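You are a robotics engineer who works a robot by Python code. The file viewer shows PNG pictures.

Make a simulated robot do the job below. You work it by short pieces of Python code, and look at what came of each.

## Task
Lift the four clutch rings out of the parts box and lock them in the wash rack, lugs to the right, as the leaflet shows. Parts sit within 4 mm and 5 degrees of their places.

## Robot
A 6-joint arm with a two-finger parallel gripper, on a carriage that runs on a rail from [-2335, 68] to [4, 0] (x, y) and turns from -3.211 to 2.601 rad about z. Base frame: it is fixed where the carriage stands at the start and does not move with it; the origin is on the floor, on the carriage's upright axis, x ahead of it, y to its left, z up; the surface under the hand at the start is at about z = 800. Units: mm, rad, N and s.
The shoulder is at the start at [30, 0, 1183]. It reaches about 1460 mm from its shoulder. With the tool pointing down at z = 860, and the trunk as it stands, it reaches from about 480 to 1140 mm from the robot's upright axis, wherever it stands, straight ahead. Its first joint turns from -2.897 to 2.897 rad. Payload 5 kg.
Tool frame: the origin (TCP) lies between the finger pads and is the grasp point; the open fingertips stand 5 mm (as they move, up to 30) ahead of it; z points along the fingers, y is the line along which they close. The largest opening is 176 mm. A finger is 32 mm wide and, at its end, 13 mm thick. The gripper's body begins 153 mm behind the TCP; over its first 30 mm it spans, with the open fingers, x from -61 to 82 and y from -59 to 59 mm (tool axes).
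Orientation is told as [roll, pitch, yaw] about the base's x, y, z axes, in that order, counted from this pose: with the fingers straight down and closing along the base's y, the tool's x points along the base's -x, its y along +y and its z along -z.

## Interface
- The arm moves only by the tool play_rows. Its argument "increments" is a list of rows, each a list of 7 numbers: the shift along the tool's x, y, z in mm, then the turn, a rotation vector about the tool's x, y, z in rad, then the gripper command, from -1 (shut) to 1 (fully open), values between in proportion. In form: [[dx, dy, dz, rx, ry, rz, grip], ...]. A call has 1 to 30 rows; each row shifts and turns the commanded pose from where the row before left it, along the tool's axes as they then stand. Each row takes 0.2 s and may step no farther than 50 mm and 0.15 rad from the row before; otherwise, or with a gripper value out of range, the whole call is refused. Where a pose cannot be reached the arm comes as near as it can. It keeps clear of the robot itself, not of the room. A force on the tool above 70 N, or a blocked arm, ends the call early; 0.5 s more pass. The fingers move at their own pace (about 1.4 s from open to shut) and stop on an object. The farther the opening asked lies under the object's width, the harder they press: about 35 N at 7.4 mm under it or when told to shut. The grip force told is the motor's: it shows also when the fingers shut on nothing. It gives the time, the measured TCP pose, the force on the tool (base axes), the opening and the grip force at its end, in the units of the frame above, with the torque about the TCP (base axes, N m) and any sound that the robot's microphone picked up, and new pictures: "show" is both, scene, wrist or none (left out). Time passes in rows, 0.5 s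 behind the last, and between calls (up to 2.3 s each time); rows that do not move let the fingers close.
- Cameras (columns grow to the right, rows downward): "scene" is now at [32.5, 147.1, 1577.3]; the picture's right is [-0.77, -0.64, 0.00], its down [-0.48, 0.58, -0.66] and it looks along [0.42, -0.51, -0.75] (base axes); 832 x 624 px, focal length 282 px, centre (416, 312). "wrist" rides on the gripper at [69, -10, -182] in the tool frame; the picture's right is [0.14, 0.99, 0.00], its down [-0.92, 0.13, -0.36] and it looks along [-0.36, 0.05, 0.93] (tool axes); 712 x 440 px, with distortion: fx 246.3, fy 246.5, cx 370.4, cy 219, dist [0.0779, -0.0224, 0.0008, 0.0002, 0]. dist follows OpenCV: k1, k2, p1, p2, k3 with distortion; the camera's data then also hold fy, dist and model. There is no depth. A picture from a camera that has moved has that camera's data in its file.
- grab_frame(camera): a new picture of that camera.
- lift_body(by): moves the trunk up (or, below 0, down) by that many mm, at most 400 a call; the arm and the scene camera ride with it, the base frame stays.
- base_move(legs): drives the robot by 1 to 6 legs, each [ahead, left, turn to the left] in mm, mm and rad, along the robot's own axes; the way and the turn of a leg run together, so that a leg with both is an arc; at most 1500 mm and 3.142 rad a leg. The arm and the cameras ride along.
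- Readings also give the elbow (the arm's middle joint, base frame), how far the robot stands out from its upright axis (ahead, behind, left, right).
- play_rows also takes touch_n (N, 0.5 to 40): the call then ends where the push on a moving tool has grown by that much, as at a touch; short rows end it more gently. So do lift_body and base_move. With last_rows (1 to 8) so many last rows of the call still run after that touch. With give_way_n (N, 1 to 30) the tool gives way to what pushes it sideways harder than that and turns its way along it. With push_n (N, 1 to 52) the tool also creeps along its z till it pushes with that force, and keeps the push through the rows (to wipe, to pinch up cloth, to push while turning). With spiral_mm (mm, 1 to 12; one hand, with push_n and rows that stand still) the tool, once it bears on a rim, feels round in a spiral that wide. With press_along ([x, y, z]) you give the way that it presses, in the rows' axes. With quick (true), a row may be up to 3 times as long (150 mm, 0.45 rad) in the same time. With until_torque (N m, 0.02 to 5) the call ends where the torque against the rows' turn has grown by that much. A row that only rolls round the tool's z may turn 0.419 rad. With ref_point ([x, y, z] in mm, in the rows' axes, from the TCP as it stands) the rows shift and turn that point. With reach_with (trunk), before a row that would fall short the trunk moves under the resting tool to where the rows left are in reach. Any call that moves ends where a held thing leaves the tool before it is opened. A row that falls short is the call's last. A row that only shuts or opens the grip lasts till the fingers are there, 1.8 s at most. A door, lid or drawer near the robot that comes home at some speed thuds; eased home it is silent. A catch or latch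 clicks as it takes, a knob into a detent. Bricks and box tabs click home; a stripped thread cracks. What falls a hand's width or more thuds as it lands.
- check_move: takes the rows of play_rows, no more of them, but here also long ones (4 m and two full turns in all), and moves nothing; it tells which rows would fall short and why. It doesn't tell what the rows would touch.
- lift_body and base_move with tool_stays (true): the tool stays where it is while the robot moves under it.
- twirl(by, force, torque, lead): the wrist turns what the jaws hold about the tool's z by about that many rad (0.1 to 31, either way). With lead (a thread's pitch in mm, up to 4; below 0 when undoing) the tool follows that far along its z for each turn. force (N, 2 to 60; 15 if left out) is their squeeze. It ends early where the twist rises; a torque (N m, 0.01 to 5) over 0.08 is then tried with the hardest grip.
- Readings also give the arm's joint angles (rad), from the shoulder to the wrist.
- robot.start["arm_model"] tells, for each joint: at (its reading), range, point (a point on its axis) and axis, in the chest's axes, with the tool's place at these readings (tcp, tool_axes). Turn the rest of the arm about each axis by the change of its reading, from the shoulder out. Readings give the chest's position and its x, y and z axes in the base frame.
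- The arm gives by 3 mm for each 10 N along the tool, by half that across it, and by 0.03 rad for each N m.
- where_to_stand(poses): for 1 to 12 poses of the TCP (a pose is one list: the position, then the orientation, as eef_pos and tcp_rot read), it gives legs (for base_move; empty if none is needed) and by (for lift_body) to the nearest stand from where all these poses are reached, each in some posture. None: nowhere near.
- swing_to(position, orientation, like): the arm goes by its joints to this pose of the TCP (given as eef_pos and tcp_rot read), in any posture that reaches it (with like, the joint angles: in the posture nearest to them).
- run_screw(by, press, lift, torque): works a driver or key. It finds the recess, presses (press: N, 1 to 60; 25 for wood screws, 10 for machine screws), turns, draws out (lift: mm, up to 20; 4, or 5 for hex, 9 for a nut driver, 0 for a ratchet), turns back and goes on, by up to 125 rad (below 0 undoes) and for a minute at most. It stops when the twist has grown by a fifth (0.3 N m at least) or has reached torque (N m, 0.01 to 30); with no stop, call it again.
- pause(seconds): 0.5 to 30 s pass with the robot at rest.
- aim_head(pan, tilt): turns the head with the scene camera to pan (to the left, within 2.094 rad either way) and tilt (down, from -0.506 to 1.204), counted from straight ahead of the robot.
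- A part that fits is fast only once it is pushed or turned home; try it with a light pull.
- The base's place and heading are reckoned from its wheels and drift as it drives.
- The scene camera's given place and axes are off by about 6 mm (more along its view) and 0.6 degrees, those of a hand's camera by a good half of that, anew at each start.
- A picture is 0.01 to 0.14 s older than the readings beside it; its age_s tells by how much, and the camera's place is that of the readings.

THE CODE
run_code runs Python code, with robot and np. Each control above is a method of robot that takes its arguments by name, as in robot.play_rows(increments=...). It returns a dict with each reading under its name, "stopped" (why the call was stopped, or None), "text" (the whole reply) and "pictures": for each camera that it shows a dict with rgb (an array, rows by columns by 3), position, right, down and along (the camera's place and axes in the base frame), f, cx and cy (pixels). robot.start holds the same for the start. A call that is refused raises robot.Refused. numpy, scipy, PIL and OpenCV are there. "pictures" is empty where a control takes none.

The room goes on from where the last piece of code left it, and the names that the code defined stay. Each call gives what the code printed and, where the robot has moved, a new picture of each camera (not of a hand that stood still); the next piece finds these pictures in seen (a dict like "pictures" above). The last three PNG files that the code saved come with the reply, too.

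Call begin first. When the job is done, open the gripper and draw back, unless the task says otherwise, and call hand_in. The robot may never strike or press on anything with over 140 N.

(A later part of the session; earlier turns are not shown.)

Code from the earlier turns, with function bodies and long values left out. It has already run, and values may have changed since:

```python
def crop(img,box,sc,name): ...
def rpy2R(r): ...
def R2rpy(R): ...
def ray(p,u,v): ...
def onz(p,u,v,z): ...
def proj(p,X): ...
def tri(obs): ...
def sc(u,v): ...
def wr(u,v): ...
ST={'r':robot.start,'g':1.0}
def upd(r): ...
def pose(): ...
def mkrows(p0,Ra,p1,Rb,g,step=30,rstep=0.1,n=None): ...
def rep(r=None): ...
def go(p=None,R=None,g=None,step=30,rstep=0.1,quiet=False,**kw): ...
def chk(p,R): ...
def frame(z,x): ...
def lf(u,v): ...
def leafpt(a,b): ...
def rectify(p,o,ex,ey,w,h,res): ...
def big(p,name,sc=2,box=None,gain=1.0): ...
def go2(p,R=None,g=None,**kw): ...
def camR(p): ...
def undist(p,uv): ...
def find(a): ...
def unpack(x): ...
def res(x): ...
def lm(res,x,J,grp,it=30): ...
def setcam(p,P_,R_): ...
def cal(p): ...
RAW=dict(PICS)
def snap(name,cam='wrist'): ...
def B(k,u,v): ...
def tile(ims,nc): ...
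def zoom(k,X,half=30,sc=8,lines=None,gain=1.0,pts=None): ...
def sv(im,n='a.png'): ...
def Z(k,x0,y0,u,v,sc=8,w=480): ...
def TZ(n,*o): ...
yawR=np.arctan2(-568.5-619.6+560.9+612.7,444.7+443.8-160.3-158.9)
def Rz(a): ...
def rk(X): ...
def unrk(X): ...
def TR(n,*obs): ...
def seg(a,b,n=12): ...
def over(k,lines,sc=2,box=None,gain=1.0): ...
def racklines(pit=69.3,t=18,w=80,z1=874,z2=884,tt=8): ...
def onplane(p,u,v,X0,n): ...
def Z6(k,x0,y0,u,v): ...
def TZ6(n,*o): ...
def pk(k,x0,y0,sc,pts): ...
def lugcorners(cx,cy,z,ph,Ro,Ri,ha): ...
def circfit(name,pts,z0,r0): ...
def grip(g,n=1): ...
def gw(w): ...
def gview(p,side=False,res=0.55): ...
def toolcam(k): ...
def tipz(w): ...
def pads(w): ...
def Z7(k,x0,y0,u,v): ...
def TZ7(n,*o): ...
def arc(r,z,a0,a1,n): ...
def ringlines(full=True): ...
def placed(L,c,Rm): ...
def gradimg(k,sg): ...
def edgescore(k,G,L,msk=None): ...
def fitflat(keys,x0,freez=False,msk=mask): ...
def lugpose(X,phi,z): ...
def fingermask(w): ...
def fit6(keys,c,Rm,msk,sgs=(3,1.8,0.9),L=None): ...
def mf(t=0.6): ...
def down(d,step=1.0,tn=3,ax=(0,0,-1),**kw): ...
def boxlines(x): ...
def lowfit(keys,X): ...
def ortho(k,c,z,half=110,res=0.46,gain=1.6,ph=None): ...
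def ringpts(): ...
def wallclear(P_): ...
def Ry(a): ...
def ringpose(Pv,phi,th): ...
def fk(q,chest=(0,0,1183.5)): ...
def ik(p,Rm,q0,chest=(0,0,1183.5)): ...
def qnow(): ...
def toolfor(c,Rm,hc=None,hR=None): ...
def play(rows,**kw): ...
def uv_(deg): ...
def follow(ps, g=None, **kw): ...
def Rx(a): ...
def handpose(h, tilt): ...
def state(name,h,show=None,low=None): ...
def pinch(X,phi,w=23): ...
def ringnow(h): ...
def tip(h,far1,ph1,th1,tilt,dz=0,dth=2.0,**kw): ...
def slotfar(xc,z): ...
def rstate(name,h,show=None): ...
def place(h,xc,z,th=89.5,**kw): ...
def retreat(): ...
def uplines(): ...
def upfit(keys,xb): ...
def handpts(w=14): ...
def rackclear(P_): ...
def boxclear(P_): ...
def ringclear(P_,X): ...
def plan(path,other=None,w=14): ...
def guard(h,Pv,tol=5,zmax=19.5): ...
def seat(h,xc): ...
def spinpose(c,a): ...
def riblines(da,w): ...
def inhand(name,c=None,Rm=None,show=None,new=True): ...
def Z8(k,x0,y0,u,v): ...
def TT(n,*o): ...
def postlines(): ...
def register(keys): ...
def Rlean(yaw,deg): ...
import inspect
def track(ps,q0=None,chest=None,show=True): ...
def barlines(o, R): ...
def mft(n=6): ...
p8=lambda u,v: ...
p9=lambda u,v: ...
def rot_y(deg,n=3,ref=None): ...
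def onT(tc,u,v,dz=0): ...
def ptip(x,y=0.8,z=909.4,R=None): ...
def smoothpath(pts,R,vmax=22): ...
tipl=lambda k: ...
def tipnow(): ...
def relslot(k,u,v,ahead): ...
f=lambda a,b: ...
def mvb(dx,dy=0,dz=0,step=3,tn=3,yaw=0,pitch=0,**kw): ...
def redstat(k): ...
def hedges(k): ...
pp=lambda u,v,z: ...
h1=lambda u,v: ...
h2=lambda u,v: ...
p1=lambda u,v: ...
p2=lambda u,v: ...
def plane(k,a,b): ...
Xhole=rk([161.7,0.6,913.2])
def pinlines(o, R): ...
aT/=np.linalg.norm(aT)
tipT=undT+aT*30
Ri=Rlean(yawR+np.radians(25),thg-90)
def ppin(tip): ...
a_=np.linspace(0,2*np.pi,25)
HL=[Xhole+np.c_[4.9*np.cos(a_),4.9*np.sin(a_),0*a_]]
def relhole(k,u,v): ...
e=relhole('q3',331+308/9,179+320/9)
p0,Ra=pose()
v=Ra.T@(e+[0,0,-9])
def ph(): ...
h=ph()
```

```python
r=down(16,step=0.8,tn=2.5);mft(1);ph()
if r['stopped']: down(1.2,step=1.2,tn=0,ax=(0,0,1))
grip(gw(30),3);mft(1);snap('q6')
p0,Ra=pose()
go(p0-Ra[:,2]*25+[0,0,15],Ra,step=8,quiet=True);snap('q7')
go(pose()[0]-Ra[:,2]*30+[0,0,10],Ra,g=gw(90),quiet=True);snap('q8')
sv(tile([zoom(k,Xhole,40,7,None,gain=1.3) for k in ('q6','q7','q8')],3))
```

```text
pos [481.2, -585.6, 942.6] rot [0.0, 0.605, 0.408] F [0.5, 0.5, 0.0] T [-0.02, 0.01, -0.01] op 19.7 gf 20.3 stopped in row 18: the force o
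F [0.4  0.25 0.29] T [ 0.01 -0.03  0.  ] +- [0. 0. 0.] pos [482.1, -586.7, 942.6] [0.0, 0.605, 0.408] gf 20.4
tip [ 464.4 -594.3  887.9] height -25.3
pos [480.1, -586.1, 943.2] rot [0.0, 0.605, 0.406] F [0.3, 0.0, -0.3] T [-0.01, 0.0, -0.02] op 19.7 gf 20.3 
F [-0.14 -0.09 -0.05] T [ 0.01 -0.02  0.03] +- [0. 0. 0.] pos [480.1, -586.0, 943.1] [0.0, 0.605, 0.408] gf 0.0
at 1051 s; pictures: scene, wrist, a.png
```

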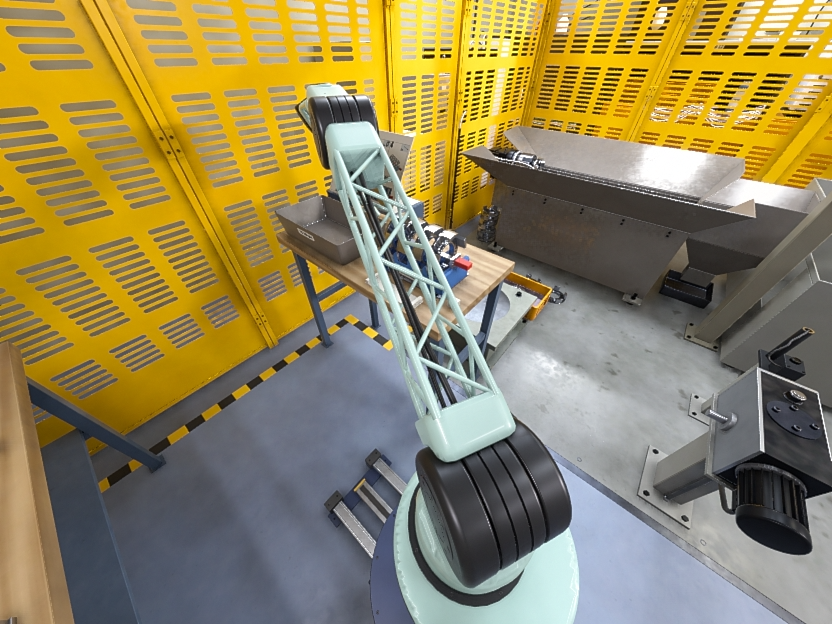

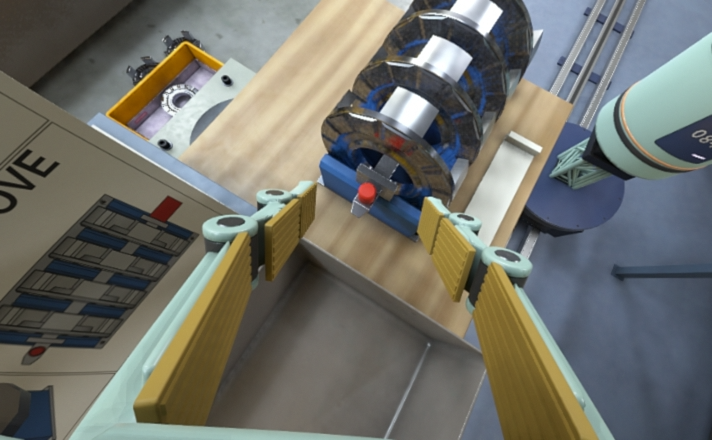

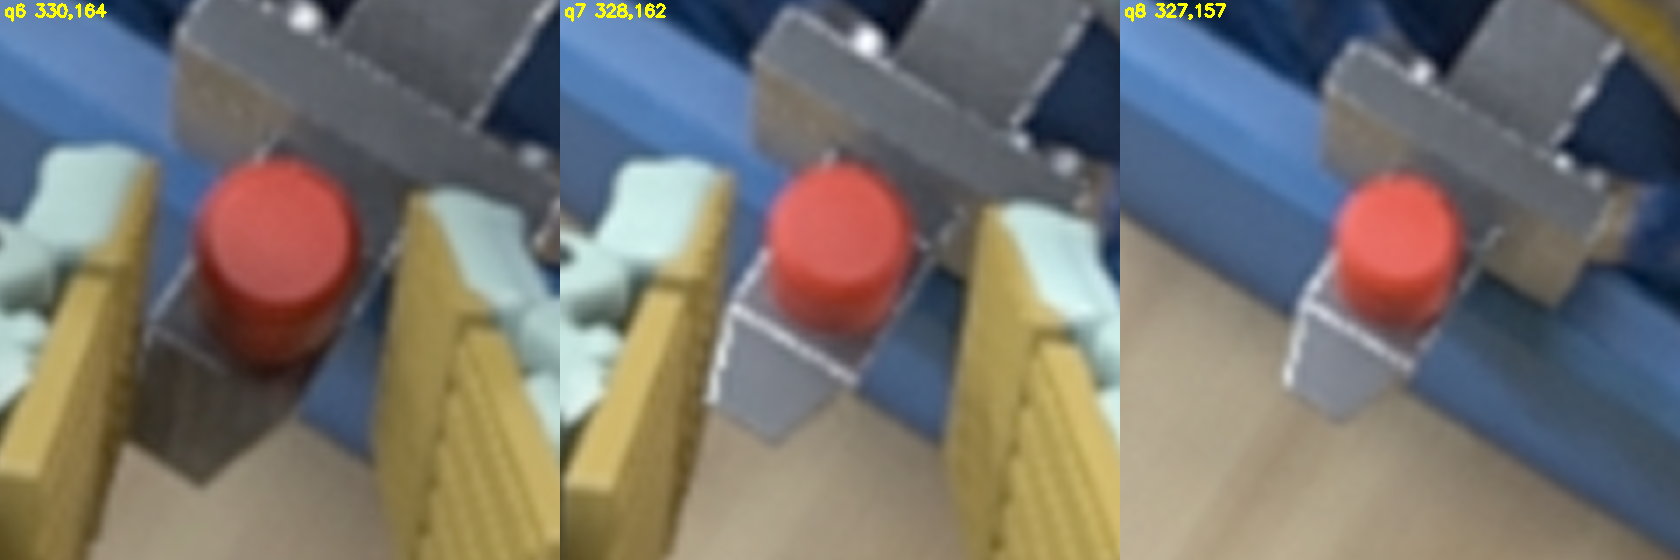

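```python
go(pose()[0]+[-10,60,80],pose()[1],quiet=True)
go((470,-440,1090),Rlean(0,0),quiet=True)
Rf=Rlean(yawR-np.pi/2,55)
qs=track([((465,-420,1060),Rlean(-np.pi/4,20)),((465,-420,1000),Rf),((465,-440,950),Rf),((300,-400,980),Rf),((150,-440,950),Rf)])
```

```text
[ 465 -420 1060] [ 0.   -0.35 -0.79] [ 0.5   0.44  1.76 -0.17  0.61  0.4 ] err 0.0
[ 465 -420 1000] [ 0.   -0.96 -1.6 ] [ 0.21  0.63  1.87 -1.3   0.99  2.36] err 0.0
[ 465 -440  950] [ 0.   -0.96 -1.6 ] [ 0.24  0.7   1.88 -1.37  0.96  2.44] err 0.0
[ 300 -400  980] [ 0.   -0.96 -1.6 ] [ 0.24  0.51  2.25 -1.5   0.93  2.67] err 0.0
[ 150 -440  950] [ 0.   -0.96 -1.6 ] [ 0.41  0.48  2.54 -1.86  0.92  2.99] err 0.0
at 1055 s; pictures: scene, wrist
```

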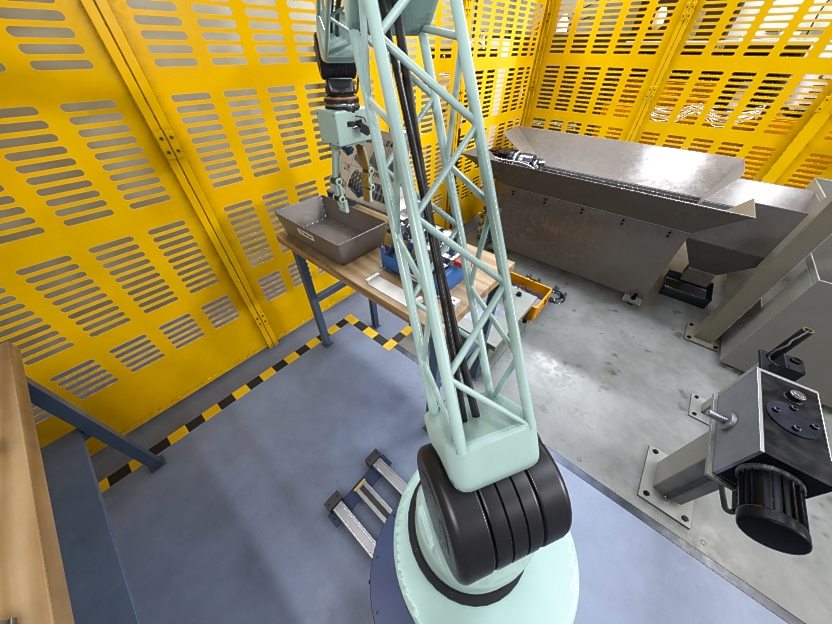

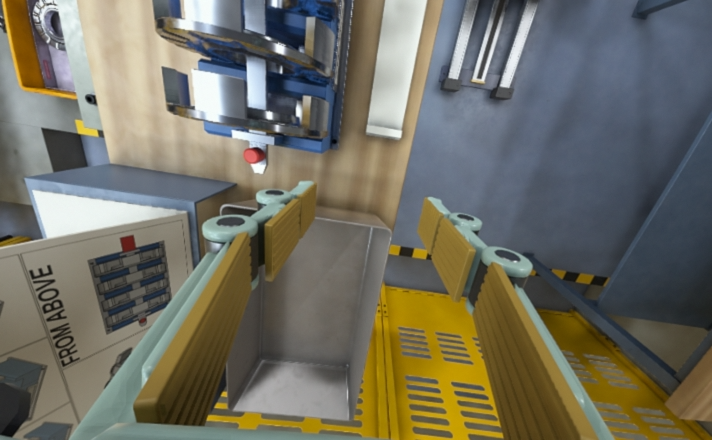

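```python
go((465,-420,1060),Rlean(-np.pi/4,20),quiet=True)
go((465,-420,1010),Rf,quiet=True)
go2((460,-445,965),Rf);snap('f1')
go((440,-400,1000),Rf,g=1,quiet=True)
go2((310,-400,1000),Rf);snap('f2')
sv(np.ascontiguousarray(zoom('f1',Xhole,45,9,None,gain=1.3)[::-1,::-1]),'a.png')
sv(np.ascontiguousarray(over('f2',[],2.2,gain=1.2)[::-1,::-1]),'b.png')
```

```text
pos [459.2, -443.7, 965.0] rot [0.015, -0.957, -1.603] F [1.0, -0.2, 1.6] op 89.3 q [0.255, 0.672, 0.0, 1.887, -1.374, 0.946, 2.429] None
pos [309.9, -399.0, 999.5] rot [-0.004, -0.96, -1.595] F [-0.1, 0.5, -0.2] op 175.6 q [0.239, 0.487, 0.0, 2.217, -1.454, 0.941, 2.597] None
at 1064 s; pictures: scene, wrist, a.png, b.png
```

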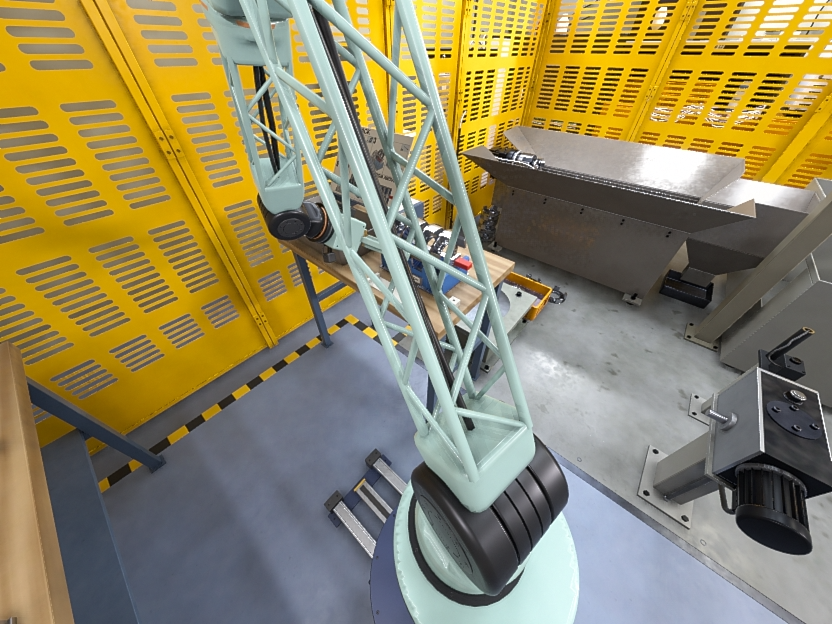

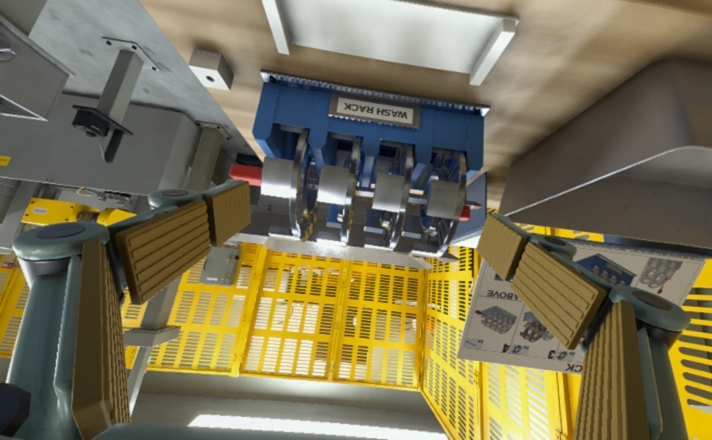

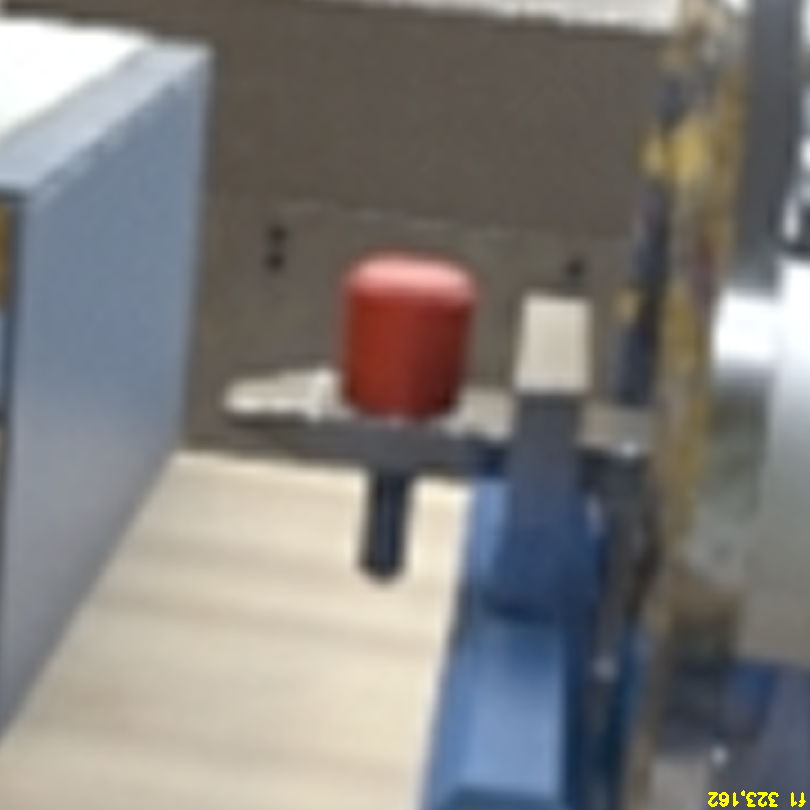

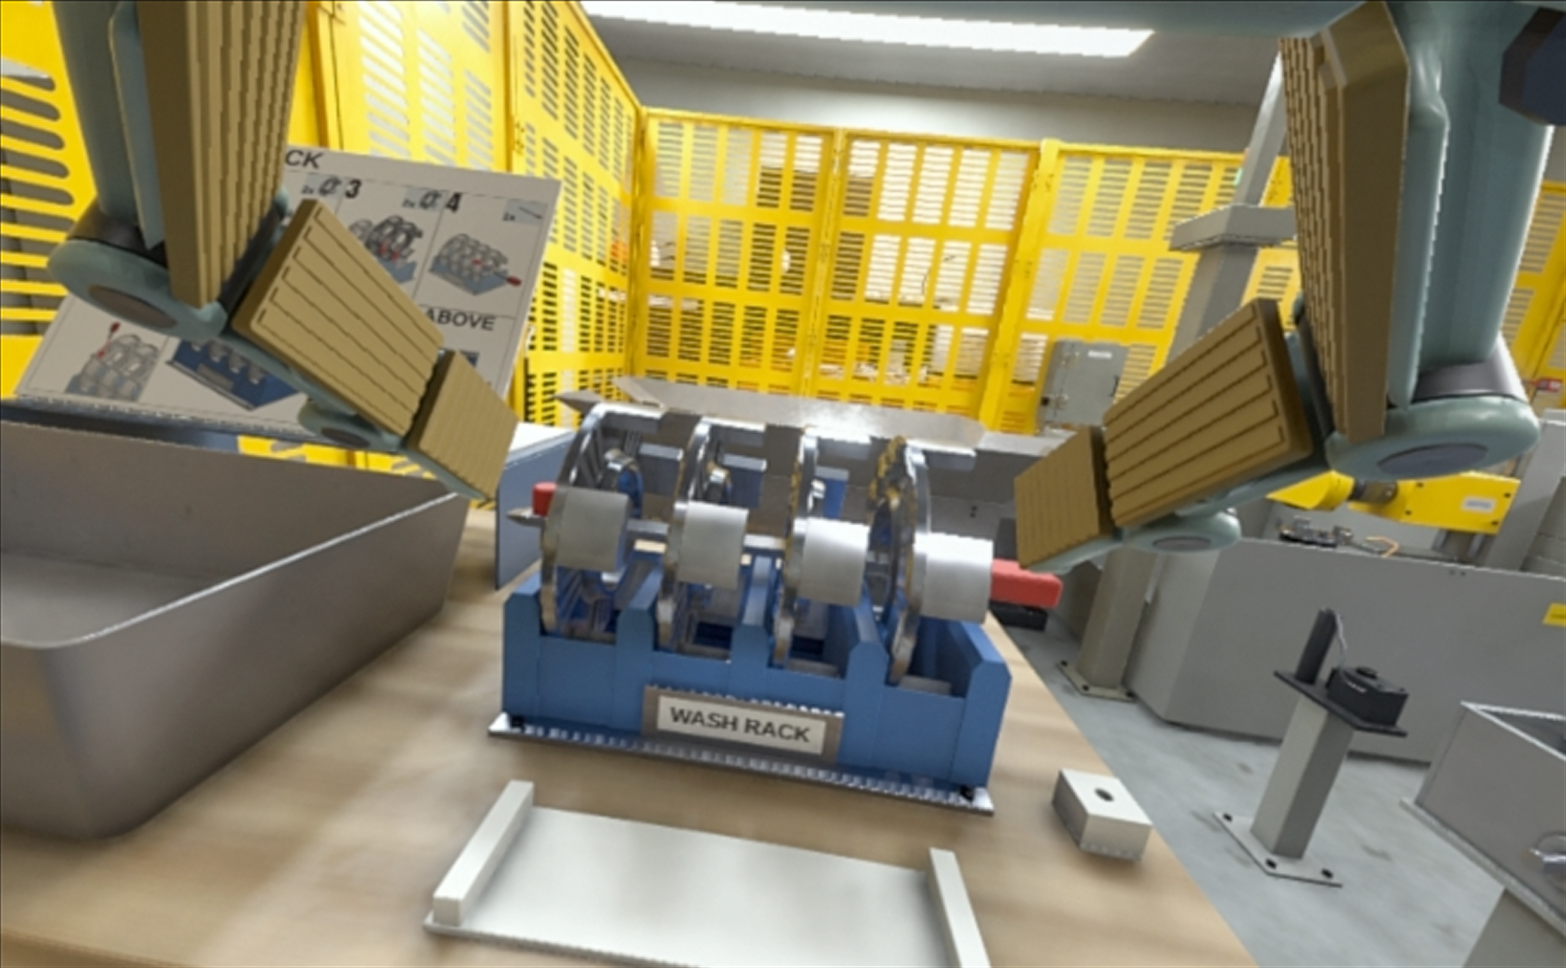

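```python
go((330,-400,1100),Rlean(-np.pi/4,20),quiet=True)
go((260,-520,1110),Rlean(yawR,0),quiet=True)
go2(rk([-75,0,1075]),Rlean(yawR,0));snap('z1')
go2(rk([70,0,1090]),Rlean(yawR,0));snap('z2')
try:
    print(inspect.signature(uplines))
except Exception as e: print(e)
sv(tile([zoom('v2',rk([-143,0,920]),30,9),zoom('z1',rk([-143,0,920]),30,9)],2),'a.png')
xs=[123.6,53.7,-15.1,-81.6]
aa=np.linspace(0.25,np.pi-0.25,30)
RL=[rk(np.c_[x+0*aa,1+90*np.cos(aa),909.5+90*np.sin(aa)]) for x in xs]
sv(tile([over('z1',RL,3,(270,50,480,360)),over('z2',RL,3,(270,0,480,310))],2),'b.png')
go((150,-400,1180),Rlean(0,0),g=1)
```

```text
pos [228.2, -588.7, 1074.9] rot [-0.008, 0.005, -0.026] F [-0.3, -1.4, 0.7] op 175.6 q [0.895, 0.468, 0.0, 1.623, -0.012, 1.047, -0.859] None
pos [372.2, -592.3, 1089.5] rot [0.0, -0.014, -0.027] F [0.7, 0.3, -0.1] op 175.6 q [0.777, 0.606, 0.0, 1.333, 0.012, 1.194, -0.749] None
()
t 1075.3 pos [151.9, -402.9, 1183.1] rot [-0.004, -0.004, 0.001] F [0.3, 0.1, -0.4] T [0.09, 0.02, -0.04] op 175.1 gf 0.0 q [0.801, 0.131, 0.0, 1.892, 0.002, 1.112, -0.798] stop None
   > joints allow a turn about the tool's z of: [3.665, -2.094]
at 1075 s; pictures: scene, wrist, a.png, b.png
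```

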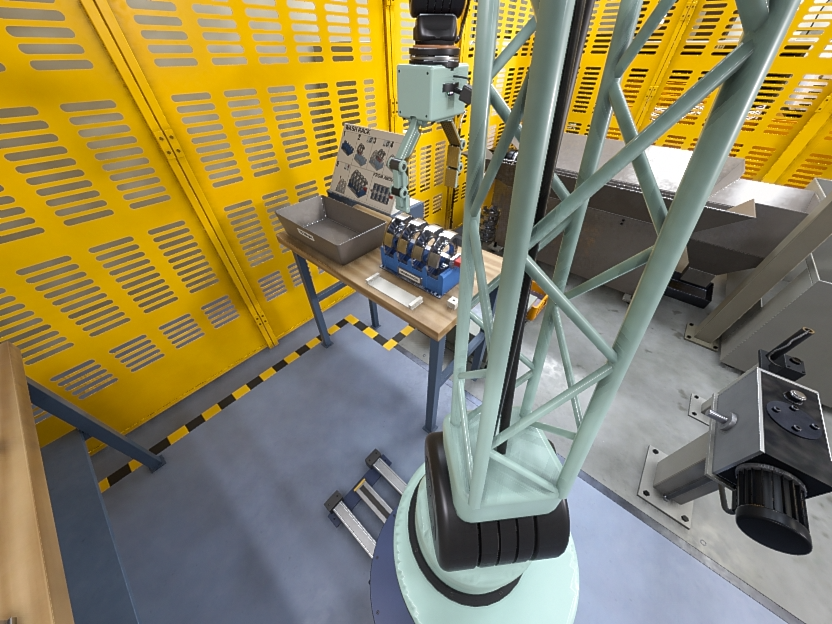

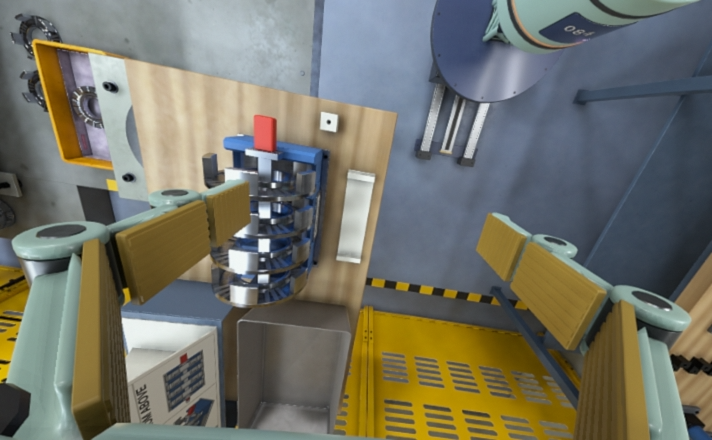

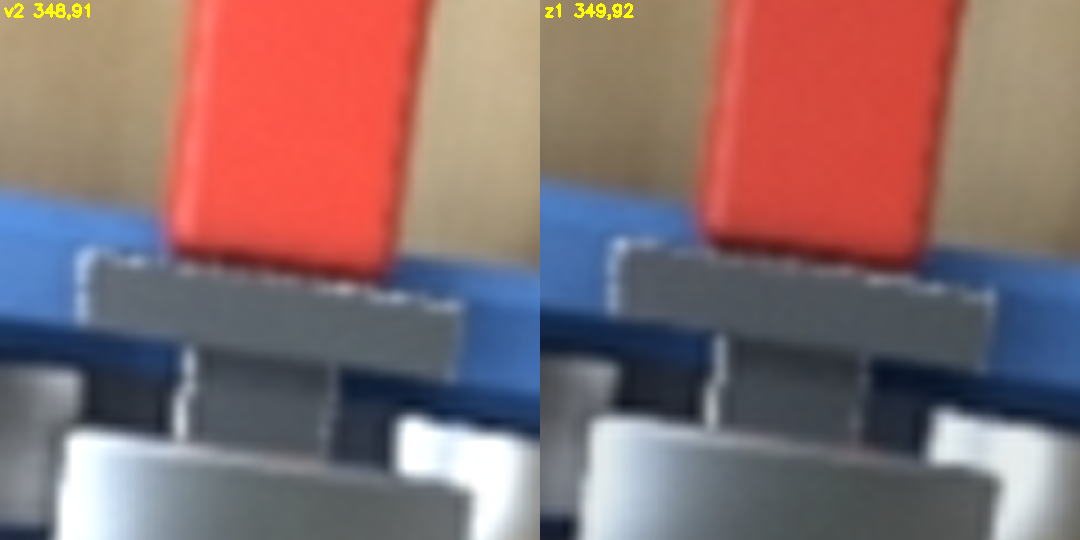

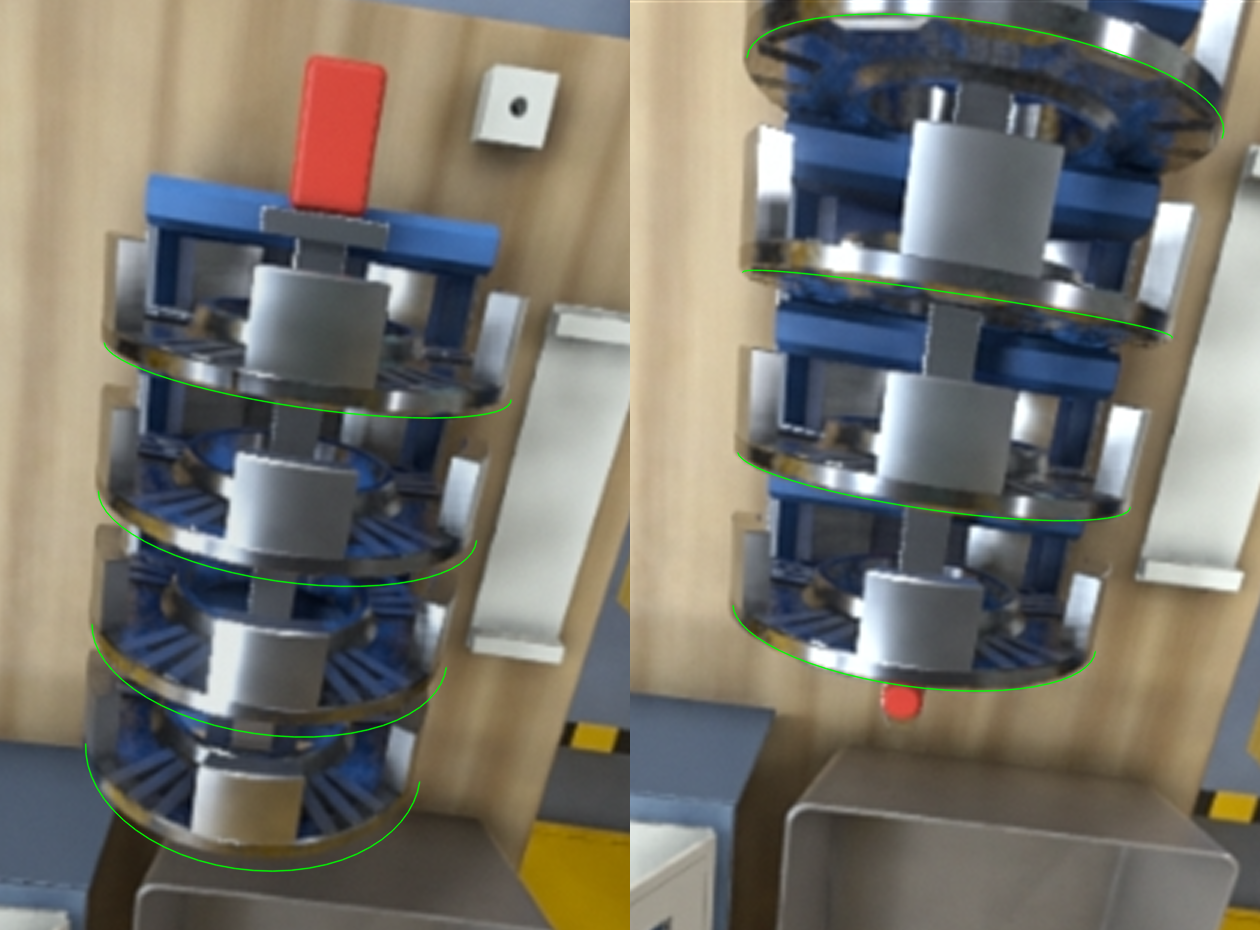

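Request:
hand_in()

```text
Handed in.
```

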